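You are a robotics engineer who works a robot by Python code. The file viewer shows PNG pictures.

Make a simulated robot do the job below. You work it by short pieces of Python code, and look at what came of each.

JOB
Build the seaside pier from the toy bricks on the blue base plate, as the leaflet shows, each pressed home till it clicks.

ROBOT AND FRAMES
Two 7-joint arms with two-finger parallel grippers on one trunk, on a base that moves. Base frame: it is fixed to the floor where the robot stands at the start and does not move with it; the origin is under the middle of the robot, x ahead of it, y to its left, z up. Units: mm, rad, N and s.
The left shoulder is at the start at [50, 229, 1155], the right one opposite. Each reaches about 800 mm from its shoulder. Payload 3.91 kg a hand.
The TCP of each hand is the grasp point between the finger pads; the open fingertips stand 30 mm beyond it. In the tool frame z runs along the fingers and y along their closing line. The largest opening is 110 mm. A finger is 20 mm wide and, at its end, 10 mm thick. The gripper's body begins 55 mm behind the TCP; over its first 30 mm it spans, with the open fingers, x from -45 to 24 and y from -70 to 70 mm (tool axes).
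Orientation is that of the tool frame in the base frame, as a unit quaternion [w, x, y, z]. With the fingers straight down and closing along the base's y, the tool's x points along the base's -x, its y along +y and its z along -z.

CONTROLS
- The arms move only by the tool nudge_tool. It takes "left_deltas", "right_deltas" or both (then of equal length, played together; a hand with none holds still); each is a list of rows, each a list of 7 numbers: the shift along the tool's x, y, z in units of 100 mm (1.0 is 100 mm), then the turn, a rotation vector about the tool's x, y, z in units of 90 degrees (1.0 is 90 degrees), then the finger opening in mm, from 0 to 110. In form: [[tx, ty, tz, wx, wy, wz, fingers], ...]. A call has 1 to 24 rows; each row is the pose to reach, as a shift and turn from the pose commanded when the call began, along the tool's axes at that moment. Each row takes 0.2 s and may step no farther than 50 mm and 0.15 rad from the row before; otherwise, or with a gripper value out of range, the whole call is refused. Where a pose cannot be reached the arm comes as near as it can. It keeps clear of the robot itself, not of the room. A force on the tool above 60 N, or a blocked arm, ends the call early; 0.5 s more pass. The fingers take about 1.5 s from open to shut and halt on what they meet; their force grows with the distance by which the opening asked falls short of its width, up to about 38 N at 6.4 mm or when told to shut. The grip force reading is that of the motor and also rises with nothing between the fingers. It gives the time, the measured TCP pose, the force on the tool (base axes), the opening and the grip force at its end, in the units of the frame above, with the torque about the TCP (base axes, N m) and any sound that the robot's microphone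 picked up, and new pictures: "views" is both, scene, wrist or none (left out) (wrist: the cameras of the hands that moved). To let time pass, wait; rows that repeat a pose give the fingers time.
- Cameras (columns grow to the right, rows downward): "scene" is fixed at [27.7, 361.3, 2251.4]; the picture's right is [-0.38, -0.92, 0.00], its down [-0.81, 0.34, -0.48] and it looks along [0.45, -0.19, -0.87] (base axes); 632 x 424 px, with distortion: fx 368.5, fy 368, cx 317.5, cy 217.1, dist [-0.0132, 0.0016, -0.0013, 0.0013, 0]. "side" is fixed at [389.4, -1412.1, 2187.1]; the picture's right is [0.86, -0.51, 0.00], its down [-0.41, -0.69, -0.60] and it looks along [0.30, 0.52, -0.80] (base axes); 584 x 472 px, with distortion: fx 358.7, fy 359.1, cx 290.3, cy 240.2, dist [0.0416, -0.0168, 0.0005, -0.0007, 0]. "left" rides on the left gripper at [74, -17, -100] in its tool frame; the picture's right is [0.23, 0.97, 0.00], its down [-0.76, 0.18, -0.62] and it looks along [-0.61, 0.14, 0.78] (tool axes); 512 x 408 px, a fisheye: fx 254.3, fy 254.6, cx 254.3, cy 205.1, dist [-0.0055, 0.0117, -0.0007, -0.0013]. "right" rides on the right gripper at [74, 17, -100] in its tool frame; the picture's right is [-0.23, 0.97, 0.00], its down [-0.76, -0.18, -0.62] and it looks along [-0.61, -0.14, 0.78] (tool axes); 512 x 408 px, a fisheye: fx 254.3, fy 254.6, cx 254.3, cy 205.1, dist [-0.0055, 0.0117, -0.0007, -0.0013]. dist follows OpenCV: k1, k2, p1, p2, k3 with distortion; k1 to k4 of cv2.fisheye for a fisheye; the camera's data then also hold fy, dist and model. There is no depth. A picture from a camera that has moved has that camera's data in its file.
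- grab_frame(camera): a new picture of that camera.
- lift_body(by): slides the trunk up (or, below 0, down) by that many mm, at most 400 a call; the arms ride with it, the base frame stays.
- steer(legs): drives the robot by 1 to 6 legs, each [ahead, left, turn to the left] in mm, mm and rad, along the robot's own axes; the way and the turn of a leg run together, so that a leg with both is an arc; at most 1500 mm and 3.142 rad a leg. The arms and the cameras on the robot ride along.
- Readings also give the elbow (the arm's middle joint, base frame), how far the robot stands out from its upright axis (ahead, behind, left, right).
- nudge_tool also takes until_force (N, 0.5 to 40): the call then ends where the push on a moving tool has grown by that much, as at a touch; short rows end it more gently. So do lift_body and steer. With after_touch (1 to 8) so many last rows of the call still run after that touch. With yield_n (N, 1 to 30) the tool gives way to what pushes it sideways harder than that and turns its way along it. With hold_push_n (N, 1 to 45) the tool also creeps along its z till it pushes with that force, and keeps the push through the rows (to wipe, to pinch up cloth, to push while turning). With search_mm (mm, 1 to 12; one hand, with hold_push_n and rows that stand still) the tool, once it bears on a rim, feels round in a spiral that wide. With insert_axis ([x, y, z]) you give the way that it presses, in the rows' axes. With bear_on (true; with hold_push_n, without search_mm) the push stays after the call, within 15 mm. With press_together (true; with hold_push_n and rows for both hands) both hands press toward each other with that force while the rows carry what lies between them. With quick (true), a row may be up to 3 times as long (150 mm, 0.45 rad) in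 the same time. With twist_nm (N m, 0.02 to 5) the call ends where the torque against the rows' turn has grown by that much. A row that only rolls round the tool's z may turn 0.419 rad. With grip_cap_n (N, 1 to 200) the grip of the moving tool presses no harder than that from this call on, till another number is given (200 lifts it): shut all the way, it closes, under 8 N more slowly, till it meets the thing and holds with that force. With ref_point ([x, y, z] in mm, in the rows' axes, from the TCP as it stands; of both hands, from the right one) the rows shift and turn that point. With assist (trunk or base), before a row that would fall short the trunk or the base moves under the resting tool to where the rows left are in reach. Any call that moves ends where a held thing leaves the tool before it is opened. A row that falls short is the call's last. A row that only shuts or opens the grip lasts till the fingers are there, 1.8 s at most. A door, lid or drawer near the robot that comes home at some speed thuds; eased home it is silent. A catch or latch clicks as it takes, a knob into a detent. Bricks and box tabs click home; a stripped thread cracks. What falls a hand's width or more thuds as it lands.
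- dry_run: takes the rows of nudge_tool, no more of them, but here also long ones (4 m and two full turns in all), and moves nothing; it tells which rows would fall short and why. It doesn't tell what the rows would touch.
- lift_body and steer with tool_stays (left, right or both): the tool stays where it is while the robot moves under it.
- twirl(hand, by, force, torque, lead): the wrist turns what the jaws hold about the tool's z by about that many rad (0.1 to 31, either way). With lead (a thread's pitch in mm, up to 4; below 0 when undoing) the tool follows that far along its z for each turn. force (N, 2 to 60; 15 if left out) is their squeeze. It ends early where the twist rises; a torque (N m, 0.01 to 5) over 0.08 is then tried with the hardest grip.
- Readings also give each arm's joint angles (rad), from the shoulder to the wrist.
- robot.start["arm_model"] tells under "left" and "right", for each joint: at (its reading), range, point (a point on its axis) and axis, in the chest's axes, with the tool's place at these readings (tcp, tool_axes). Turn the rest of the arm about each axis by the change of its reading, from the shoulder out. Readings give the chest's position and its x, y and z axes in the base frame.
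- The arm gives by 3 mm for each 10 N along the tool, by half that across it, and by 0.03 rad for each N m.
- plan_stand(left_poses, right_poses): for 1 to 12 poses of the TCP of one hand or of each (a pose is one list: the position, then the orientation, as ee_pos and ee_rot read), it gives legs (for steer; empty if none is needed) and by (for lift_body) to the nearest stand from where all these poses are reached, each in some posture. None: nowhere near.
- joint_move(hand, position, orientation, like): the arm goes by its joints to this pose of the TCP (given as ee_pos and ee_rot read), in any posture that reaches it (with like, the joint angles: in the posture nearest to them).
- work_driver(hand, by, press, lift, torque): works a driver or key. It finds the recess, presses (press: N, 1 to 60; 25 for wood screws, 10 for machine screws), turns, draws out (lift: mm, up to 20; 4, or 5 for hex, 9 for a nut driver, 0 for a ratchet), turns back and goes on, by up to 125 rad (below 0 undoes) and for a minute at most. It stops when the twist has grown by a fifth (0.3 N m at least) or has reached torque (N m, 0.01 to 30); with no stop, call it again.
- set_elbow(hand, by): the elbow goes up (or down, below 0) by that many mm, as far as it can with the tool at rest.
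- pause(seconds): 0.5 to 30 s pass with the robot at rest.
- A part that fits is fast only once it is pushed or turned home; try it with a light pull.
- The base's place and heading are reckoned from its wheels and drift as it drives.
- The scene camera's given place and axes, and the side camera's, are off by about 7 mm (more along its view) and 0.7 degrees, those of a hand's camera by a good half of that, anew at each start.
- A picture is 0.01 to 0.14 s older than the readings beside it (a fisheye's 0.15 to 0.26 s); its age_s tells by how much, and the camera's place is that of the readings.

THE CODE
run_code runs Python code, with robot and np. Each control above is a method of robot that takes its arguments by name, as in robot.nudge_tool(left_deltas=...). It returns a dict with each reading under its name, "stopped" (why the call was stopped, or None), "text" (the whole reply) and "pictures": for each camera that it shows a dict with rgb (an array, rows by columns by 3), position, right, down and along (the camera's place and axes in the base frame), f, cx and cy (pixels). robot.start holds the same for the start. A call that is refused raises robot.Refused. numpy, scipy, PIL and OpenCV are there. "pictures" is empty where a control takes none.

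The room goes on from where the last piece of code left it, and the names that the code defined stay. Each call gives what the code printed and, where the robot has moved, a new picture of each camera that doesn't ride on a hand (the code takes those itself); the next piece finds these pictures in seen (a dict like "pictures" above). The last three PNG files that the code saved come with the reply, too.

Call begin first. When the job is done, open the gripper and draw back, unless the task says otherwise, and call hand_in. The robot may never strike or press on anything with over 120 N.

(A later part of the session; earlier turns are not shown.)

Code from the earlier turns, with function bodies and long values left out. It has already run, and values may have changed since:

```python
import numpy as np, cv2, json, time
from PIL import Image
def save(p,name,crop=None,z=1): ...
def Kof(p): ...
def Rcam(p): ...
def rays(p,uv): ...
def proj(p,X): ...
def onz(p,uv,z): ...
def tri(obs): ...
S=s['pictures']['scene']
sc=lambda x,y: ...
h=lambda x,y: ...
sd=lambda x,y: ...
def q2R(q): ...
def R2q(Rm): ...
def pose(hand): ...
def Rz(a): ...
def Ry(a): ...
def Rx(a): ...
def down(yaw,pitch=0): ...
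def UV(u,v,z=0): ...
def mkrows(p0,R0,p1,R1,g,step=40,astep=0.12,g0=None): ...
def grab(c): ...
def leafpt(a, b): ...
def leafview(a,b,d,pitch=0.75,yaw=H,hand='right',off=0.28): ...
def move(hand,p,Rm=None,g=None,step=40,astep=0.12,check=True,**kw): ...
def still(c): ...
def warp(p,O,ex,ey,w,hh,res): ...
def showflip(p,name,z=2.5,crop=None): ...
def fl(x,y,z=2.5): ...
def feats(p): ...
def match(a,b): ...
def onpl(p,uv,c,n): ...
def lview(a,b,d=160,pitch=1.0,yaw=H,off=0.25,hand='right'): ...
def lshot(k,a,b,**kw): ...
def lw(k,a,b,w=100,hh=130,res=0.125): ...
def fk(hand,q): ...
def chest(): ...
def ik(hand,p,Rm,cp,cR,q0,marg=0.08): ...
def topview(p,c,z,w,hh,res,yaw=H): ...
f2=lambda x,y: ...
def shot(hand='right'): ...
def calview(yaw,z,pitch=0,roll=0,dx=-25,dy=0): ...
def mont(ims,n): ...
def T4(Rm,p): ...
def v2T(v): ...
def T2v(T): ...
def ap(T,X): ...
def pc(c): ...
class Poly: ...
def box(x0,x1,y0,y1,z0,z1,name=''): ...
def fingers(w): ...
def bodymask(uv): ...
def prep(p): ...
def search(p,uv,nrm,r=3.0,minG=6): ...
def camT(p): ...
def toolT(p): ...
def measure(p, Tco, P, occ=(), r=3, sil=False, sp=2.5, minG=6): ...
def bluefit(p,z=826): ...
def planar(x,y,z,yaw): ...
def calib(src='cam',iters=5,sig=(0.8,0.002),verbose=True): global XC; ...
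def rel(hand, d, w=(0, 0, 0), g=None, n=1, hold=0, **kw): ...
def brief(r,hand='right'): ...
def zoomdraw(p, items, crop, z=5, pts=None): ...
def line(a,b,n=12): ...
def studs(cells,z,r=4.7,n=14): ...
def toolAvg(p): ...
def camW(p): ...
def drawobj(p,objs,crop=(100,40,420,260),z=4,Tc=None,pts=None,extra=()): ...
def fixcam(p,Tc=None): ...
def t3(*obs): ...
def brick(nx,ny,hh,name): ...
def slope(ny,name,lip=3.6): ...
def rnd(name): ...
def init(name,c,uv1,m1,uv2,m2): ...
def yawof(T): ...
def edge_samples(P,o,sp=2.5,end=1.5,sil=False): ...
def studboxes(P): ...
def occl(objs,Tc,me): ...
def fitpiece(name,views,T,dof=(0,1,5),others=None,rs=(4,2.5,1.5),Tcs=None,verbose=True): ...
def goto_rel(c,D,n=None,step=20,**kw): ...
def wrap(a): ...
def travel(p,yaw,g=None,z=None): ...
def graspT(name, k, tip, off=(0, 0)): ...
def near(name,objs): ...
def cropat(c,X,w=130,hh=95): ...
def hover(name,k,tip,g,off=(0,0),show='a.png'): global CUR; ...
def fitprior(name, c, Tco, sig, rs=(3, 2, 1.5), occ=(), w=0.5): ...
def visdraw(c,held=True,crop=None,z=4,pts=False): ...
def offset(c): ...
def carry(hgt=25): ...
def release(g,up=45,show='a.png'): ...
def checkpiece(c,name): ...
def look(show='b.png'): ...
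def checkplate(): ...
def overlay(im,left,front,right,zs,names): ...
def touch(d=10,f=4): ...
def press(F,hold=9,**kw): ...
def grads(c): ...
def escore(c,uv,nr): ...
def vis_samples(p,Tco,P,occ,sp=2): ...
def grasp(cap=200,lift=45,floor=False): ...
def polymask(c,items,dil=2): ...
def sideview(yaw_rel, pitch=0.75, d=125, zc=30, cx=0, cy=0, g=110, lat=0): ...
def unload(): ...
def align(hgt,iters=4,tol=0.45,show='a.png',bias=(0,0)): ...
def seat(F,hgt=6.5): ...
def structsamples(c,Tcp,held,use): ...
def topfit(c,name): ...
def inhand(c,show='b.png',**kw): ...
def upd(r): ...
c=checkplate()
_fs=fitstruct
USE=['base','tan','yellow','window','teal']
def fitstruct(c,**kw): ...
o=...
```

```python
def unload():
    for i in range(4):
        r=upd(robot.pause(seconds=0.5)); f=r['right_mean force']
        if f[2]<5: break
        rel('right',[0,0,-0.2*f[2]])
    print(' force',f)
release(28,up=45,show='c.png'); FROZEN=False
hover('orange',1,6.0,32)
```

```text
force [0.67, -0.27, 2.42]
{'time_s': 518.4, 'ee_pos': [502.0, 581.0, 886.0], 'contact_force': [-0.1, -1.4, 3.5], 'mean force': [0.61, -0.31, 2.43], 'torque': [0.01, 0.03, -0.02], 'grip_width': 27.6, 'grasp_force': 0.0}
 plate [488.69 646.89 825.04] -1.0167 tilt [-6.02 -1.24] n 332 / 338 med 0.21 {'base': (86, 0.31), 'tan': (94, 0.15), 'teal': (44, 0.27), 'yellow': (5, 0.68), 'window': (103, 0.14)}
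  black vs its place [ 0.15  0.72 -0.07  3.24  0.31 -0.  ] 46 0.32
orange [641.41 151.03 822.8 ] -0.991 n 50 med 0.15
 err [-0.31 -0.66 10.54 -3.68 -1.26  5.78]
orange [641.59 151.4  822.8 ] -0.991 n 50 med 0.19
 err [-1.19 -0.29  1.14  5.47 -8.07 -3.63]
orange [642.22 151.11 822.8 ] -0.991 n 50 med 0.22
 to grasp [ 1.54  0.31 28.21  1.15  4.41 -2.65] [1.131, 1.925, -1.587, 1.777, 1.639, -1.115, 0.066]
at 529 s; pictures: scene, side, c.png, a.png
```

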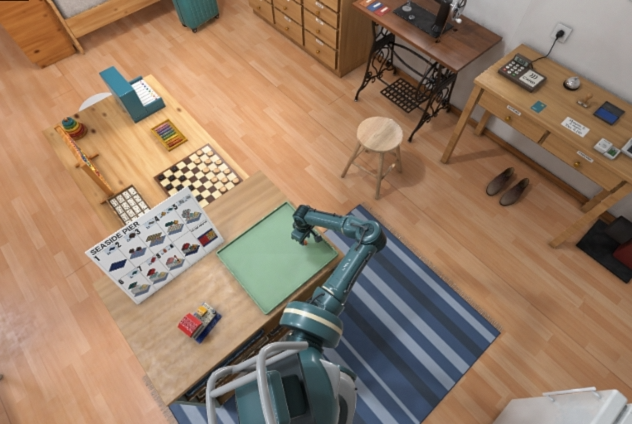

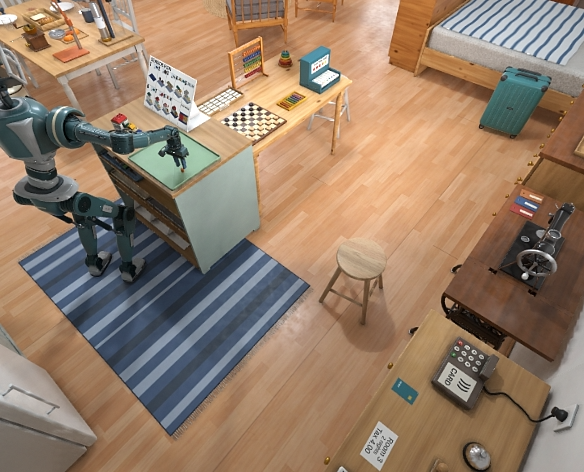

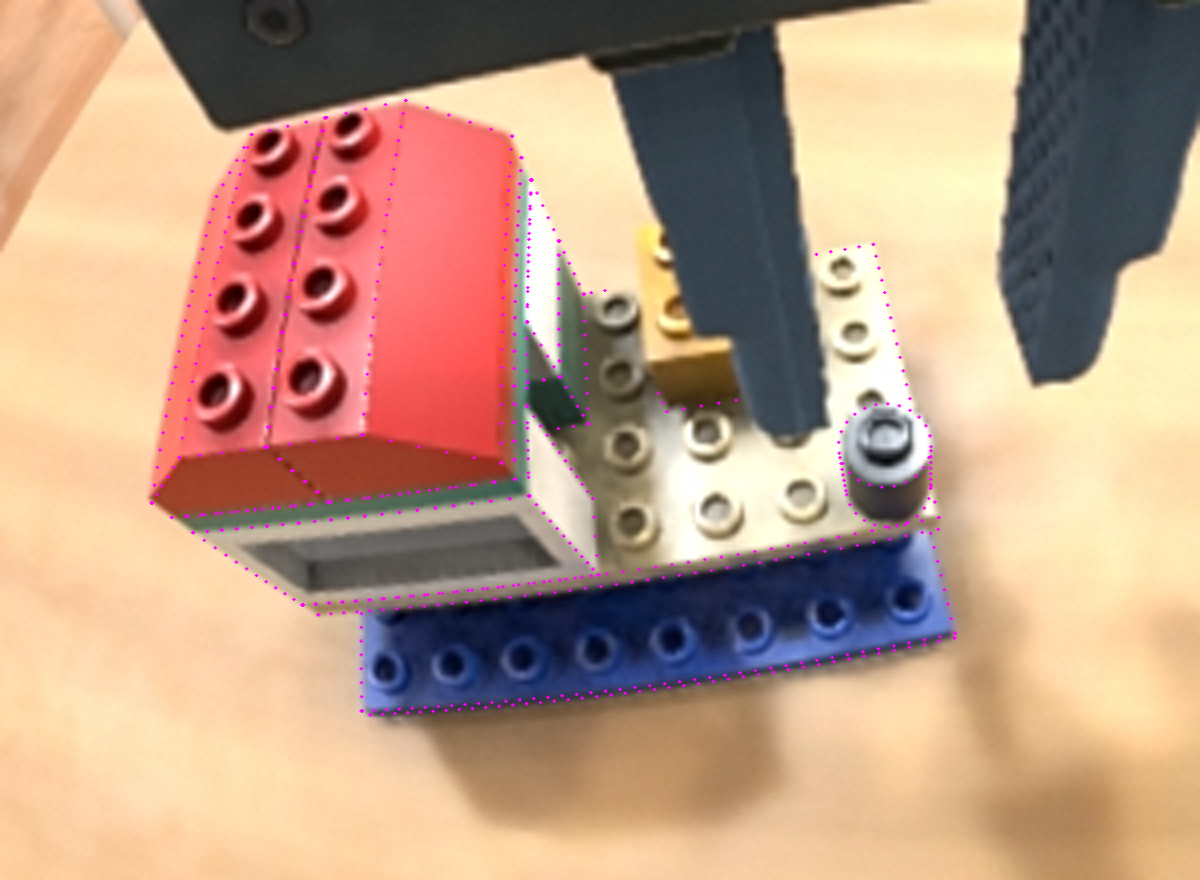

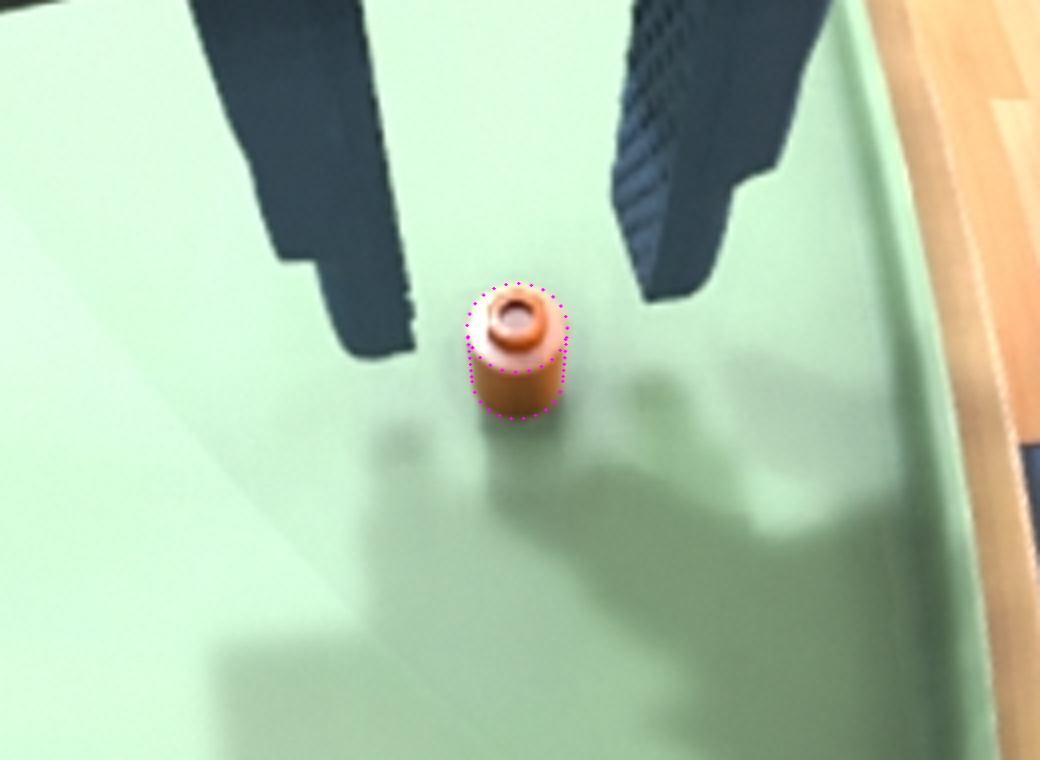

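```python
grasp()
carry(22); c=checkplate(); checkpiece(c,'black'); Image.fromarray(visdraw(c)).save('a.png'); print(c['q'])
```

```text
orange [641.14 151.57 822.8 ] -0.991 n 49 med 0.34
 at grasp [-0.57 -0.36 -0.67  2.86  4.61  4.92]
 grip 14.5 38.3 [0.7, 0.8, 0.7]
 grip 14.5 38.1 None
 in hand vs nominal [ 0.09  0.69  0.85 -0.85  0.12 -0.  ] n 14 med 0.38
yaw 0.5541101524721673
 plate [488.18 645.36 824.38] -1.017 tilt [-6.32 -0.14] n 304 / 306 med 0.24 {'base': (88, 0.38), 'tan': (73, 0.15), 'teal': (33, 0.33), 'yellow': (7, 0.61), 'window': (103, 0.15)}
 moved [ 1.03 -1.23  0.    0.    0.   -0.31]
  black vs its place [ 0.14  0.84  0.15 -0.49 -2.9   0.  ] 38 0.26
[1.223, 0.766, -1.293, 1.834, 1.339, -1.663, 1.272]
at 541 s; pictures: scene, side, b.png, a.png
```

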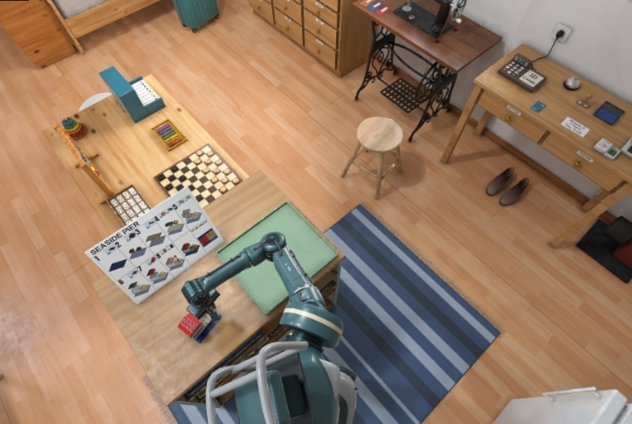

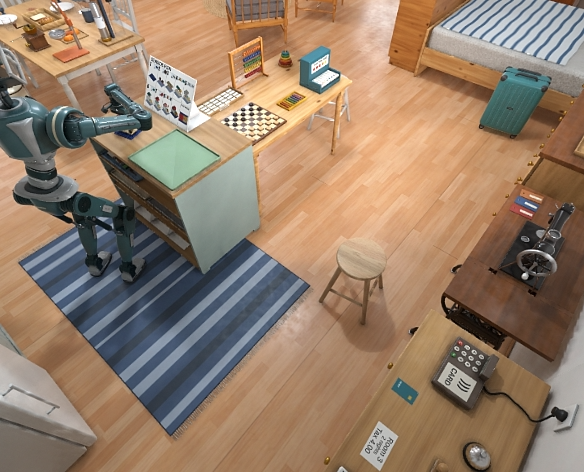

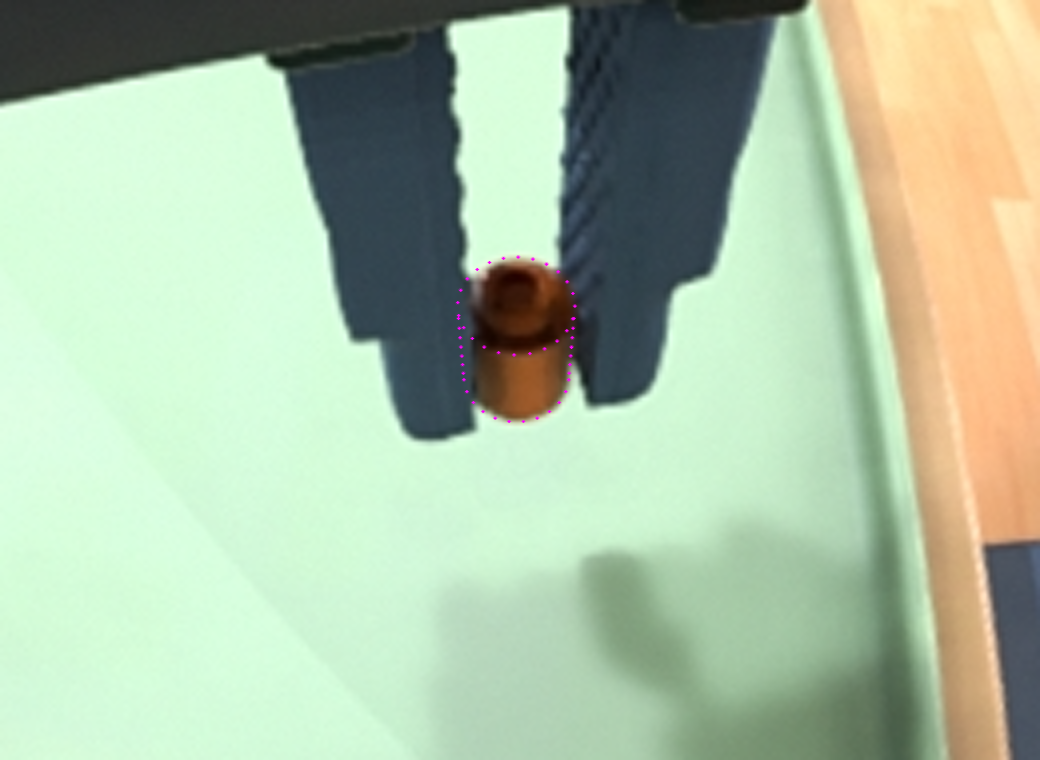

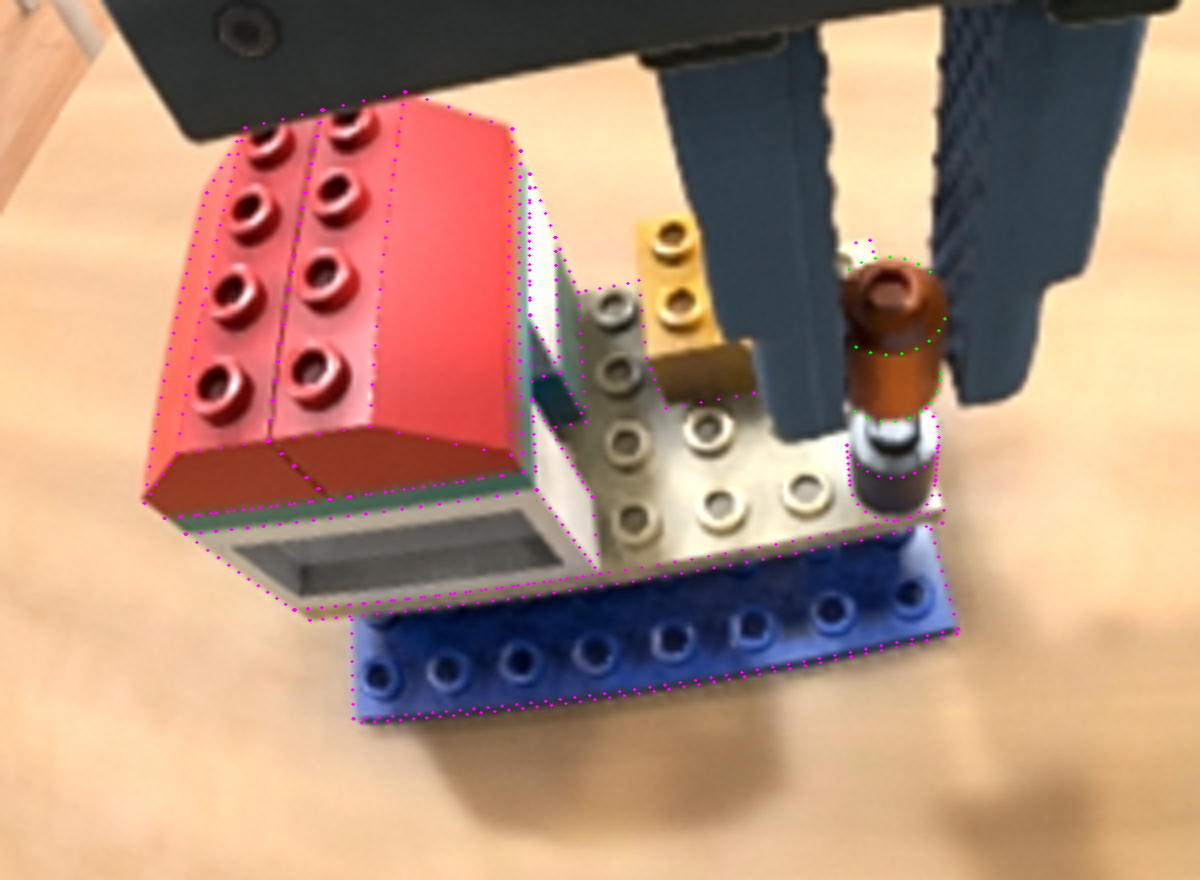

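```python
FROZEN=True
align(9,show=None,tol=0.6,bias=(0.1,0.65))
o=align(5.2,show='a.png',tol=0.45,iters=5,bias=(0.1,0.65))
if np.hypot(o[0]-0.1,o[1]-0.65)<0.7:
    r=press(10,hold=16); o=look()
```

```text
plate [488.11 645.41 824.3 ] -1.0169 tilt [-6.16 -0.09] n 303 / 306 med 0.23 
 offset [-0.79 -0.65 22.71  4.62  0.77  3.99]
 plate [488.95 646.27 824.91] -1.0165 tilt [-6.47  0.18] n 333 / 336 med 0.22 
 offset [ 1.58  0.2   9.06 -0.83 -2.78  3.16]
 plate [487.74 646.43 824.38] -1.0163 tilt [-6.68  0.11] n 324 / 326 med 0.24 
 offset [-0.1   0.78  8.82 -1.6  -3.91  2.79]
 plate [487.77 646.31 824.4 ] -1.0163 tilt [-6.74  0.05] n 319 / 325 med 0.25 
 offset [-0.12  0.75  8.73 -1.6  -3.86  2.77]
 plate [488.2  646.71 824.31] -1.0136 tilt [-6.46 -0.94] n 319 / 325 med 0.23 
 offset [-0.25  0.97  5.46  8.    1.07  1.34]
 plate [488.62 645.48 824.76] -1.0146 tilt [-6.96 -0.34] n 314 / 325 med 0.24 
 offset [-0.39  0.75  4.75 -1.65  2.85 -3.06]
 plate [488.66 645.52 824.77] -1.0146 tilt [-6.18 -0.31] n 319 / 325 med 0.26 
 offset [-0.25  0.78  4.86 -2.45  2.8  -3.14]
   [heard at 551.0 s: click]
 press 10 pos [499.1, 586.2, 904.9] force [-0.1, -2.0, 10.1] torque [-0.08, -0.02, 0.0] grip 14.5 HEARD: click stopped None
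 plate [489.06 646.13 824.96] -1.0164 tilt [-6.59 -0.59] n 316 / 330 med 0.24 
 offset [-0.    0.81 -0.49  0.46  3.52 -3.33]
at 552 s; pictures: scene, side, a.png, b.png
```

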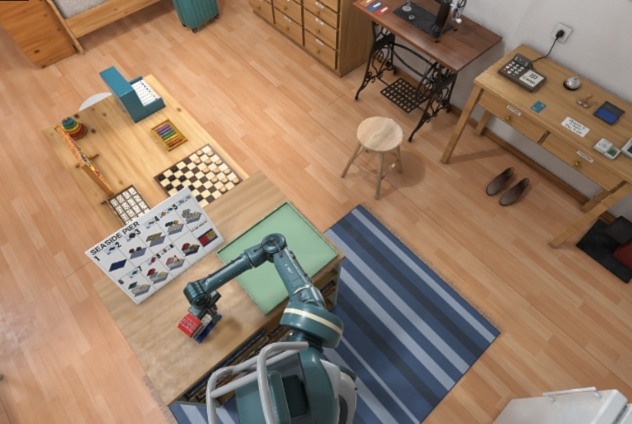

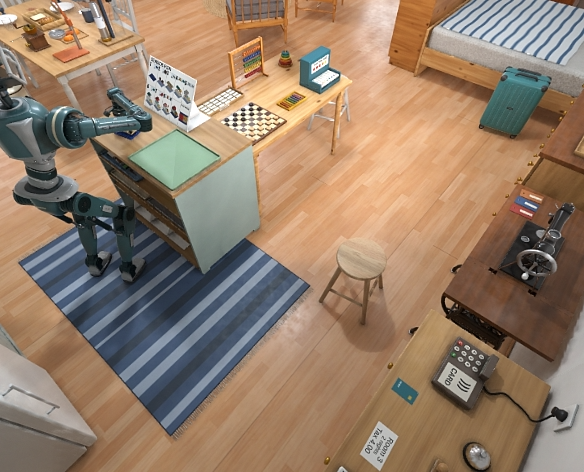

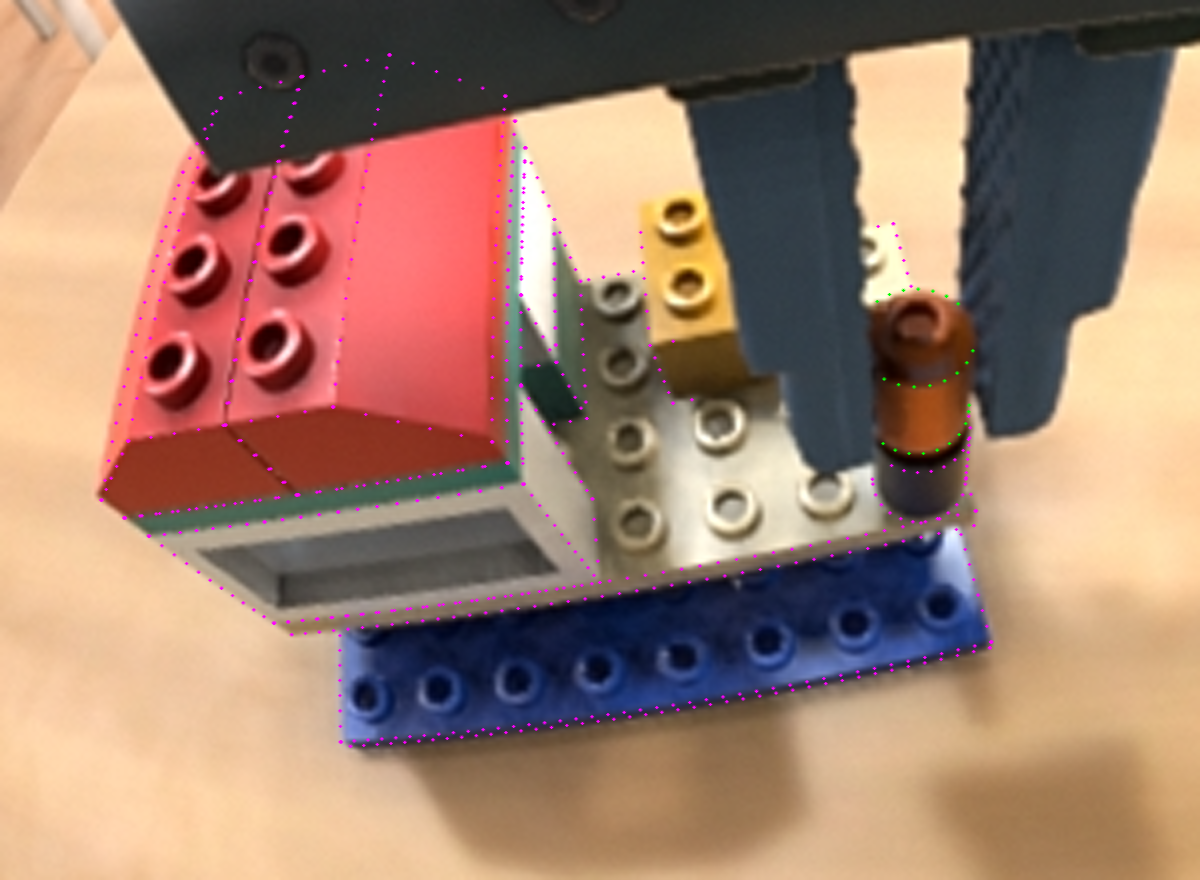

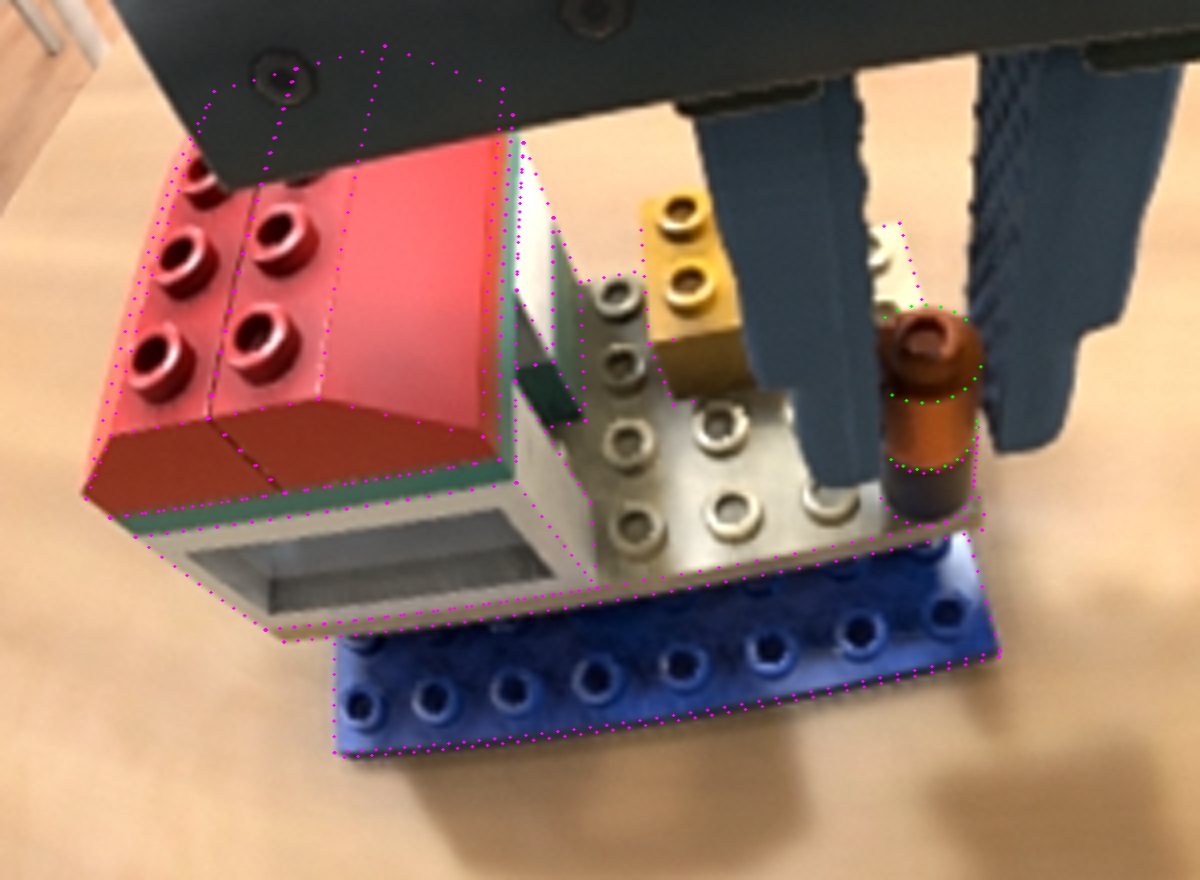

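```python
release(30,up=50,show=None); USE=None
travel([470,600,1010],0.56,g=110)
c1=sideview(-0.1,0.95,d=115,zc=55)
fitstruct(c1,held=False,verbose=2); print(c1['q'])
Image.fromarray(drawobj(c1,[],crop=cropat(c1,c1['Tp'][:3,3]+[0,0,45],105,85),z=5)).save('a.png')
Image.fromarray(visdraw(c1,held=False,crop=cropat(c1,c1['Tp'][:3,3]+[0,0,45],105,85),z=5)).save('b.png')
```

```text
force [-0.78, -1.08, 3.87]
{'time_s': 555.6, 'ee_pos': [498.2, 586.1, 904.1], 'contact_force': [0.3, -0.7, -0.2], 'mean force': [-0.07, -0.23, 1.0], 'torque': [0.02, 0.01, -0.04], 'grip_width': 29.5, 'grasp_force': 0.0}
 plate [489.07 646.66 824.38] -1.0155 tilt [-5.73 -0.4 ] n 329 / 331 med 0.17 {'base': (87, 0.26), 'tan': (89, 0.13), 'teal': (20, 0.15), 'yellow': (31, 0.2), 'window': (102, 0.15)}
  orange vs its place [ 0.12  0.52  0.05 -7.82 -3.56  0.  ] 50 0.24
 plate [488.8  646.97 826.6 ] -1.011 tilt [-3.42  4.6 ] n 719 / 754 med 0.30 {'base': (130, 0.5), 'brown1': (13, 0.24), 'brown2': (21, 0.33), 'tan': (130, 0.2), 'yellow': (63, 0.23), 'window': (99, 0.23), 'tealp': (68, 0.23), 'red2': (94, 0.29), 'red1': (58, 0.65), 'black': (20, 0.47), 'orange': (23, 0.5)}
[1.422, 0.414, -1.874, 2.286, 0.475, -1.995, 2.176]
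at 562 s; pictures: scene, side, a.png, b.png
```

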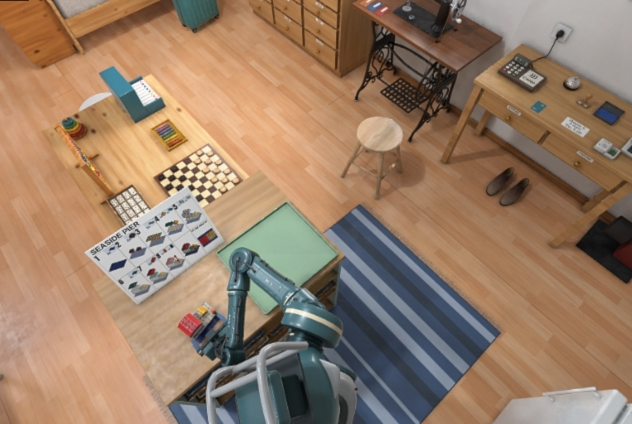

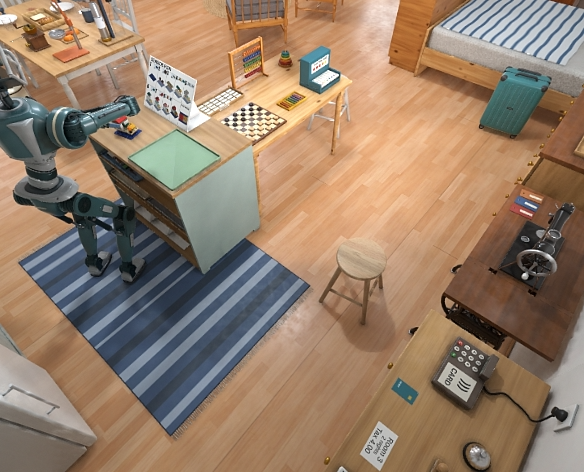

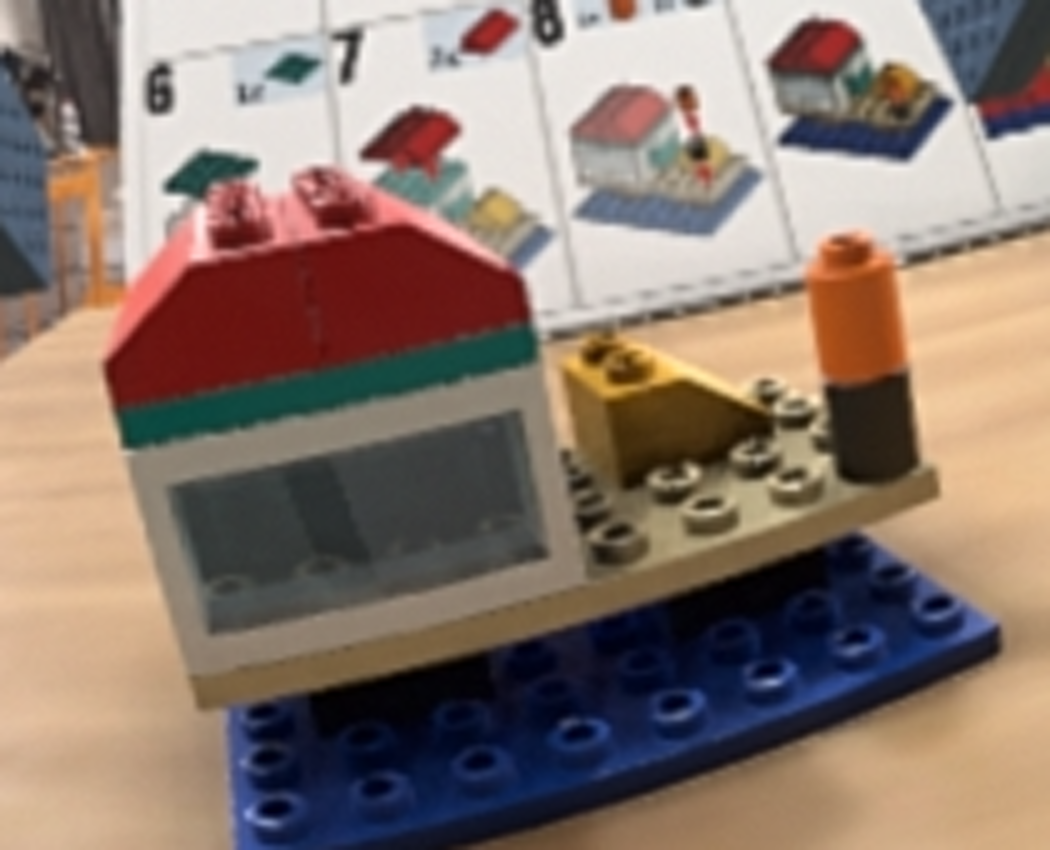

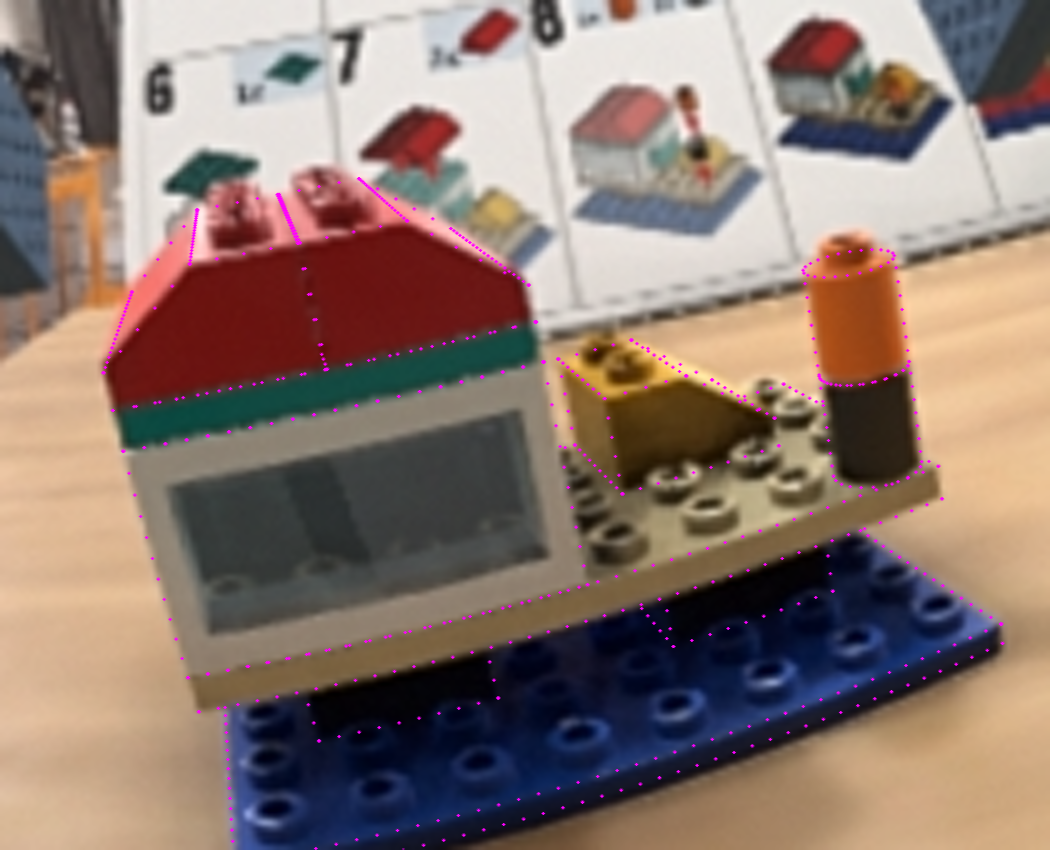

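```python
p0,R0=pose('right')
move('right',p0+[0,0,50],R0,step=25)
move('right',[490,560,1020],down(1.2),step=30)
c2=sideview(1.05,0.85,d=135,zc=55)
fitstruct(c2,held=False,verbose=1); print(c2['q'])
Image.fromarray(drawobj(c2,[],crop=cropat(c2,c2['Tp'][:3,3]+[0,0,45],95,85),z=5)).save('a.png')
```

```text
plate [488.1  647.26 825.96] -1.0148 tilt [-8.78 -2.5 ] n 969 / 987 med 0.32 
[1.463, 1.393, -1.78, 2.281, 1.162, -0.51, 0.236]
at 569 s; pictures: scene, side, a.png
```

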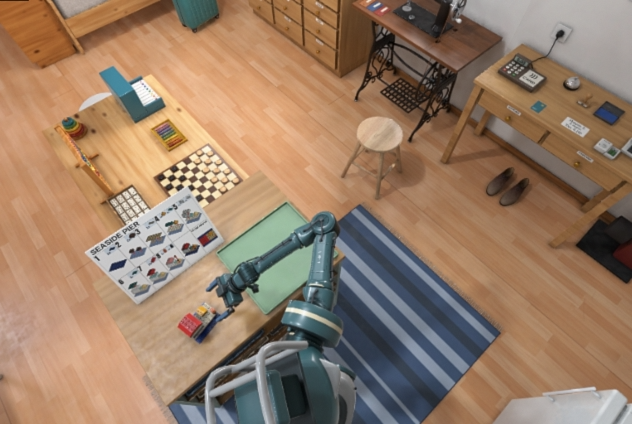

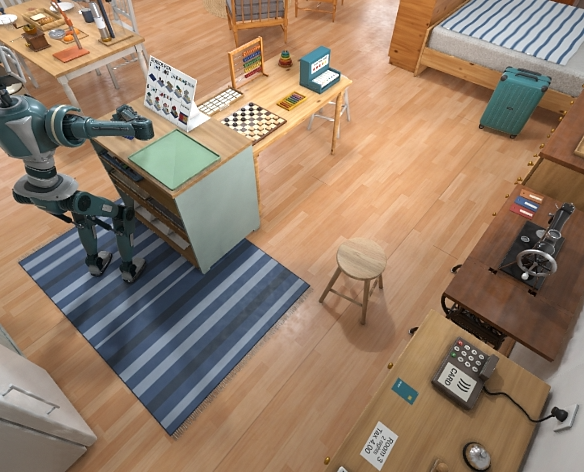

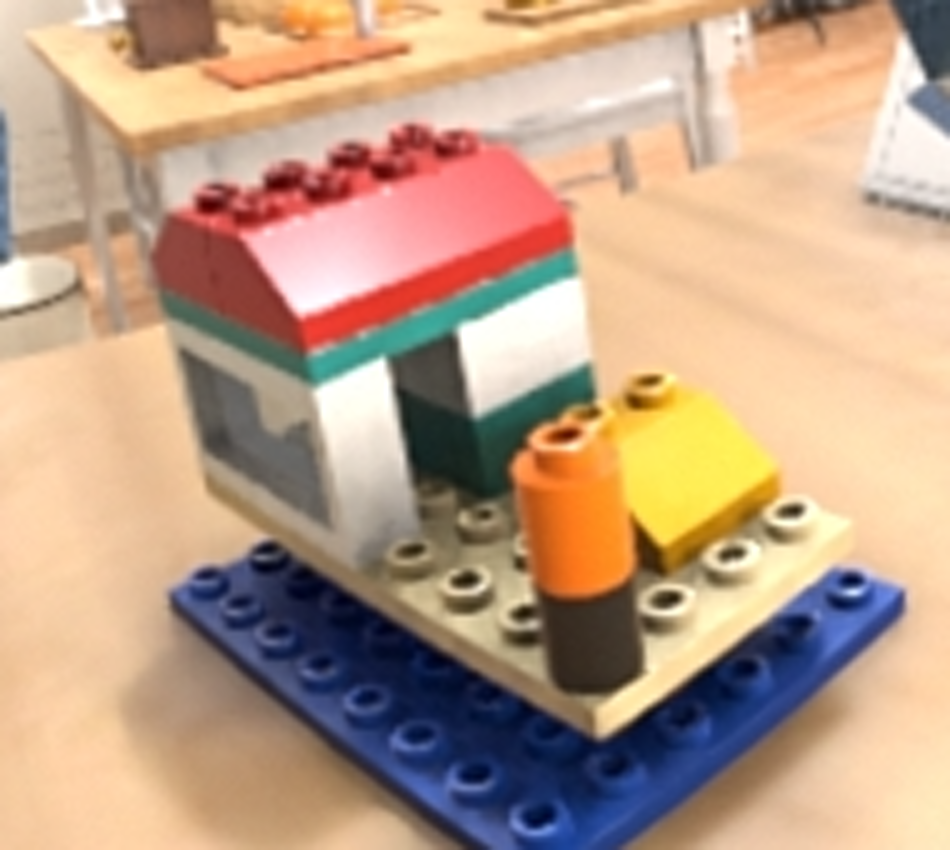

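```python
p0,R0=pose('right')
move('right',p0+[10,-40,70],R0,step=25)
move('right',UV(620,120,1080),down(0.6),g=110)
r=upd(robot.pause(seconds=2)); print(r['right_ee_pos'],r['right_grip_width'],r['left_grip_width'])
now=grab('scene')
Image.fromarray(np.hstack([cv2.resize(x['rgb'][160:400,70:350],None,fx=2.4,fy=2.4,interpolation=cv2.INTER_CUBIC) for x in (S,now)])).save('a.png')
print('plate from start',np.hypot(488.5-457.4,646.8-650.3))
```

```text
[549.3, 312.4, 1079.3] 109.5 109.9
plate from start 31.29632566292729
at 575 s; pictures: scene, side, a.png
```

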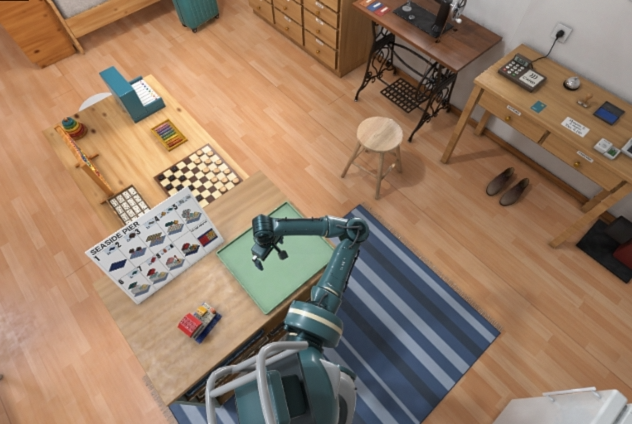

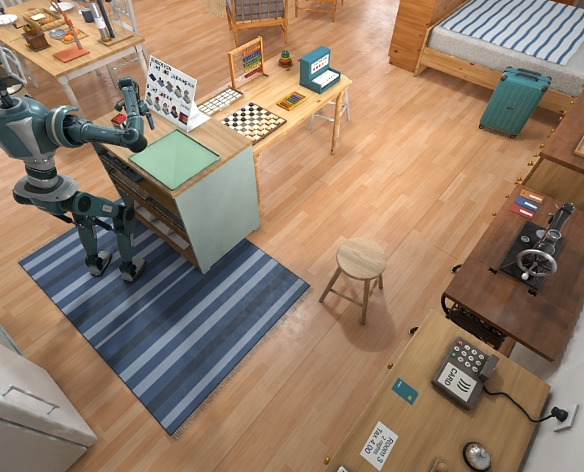

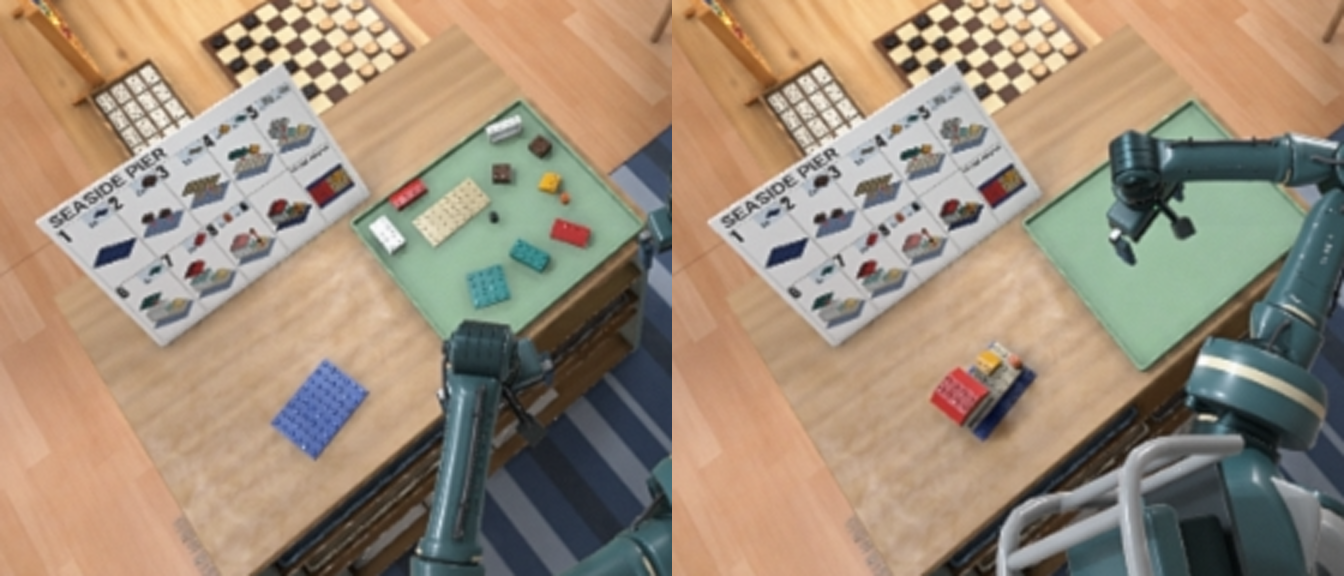

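Request:
hand_in()

```text
Handed in.
```

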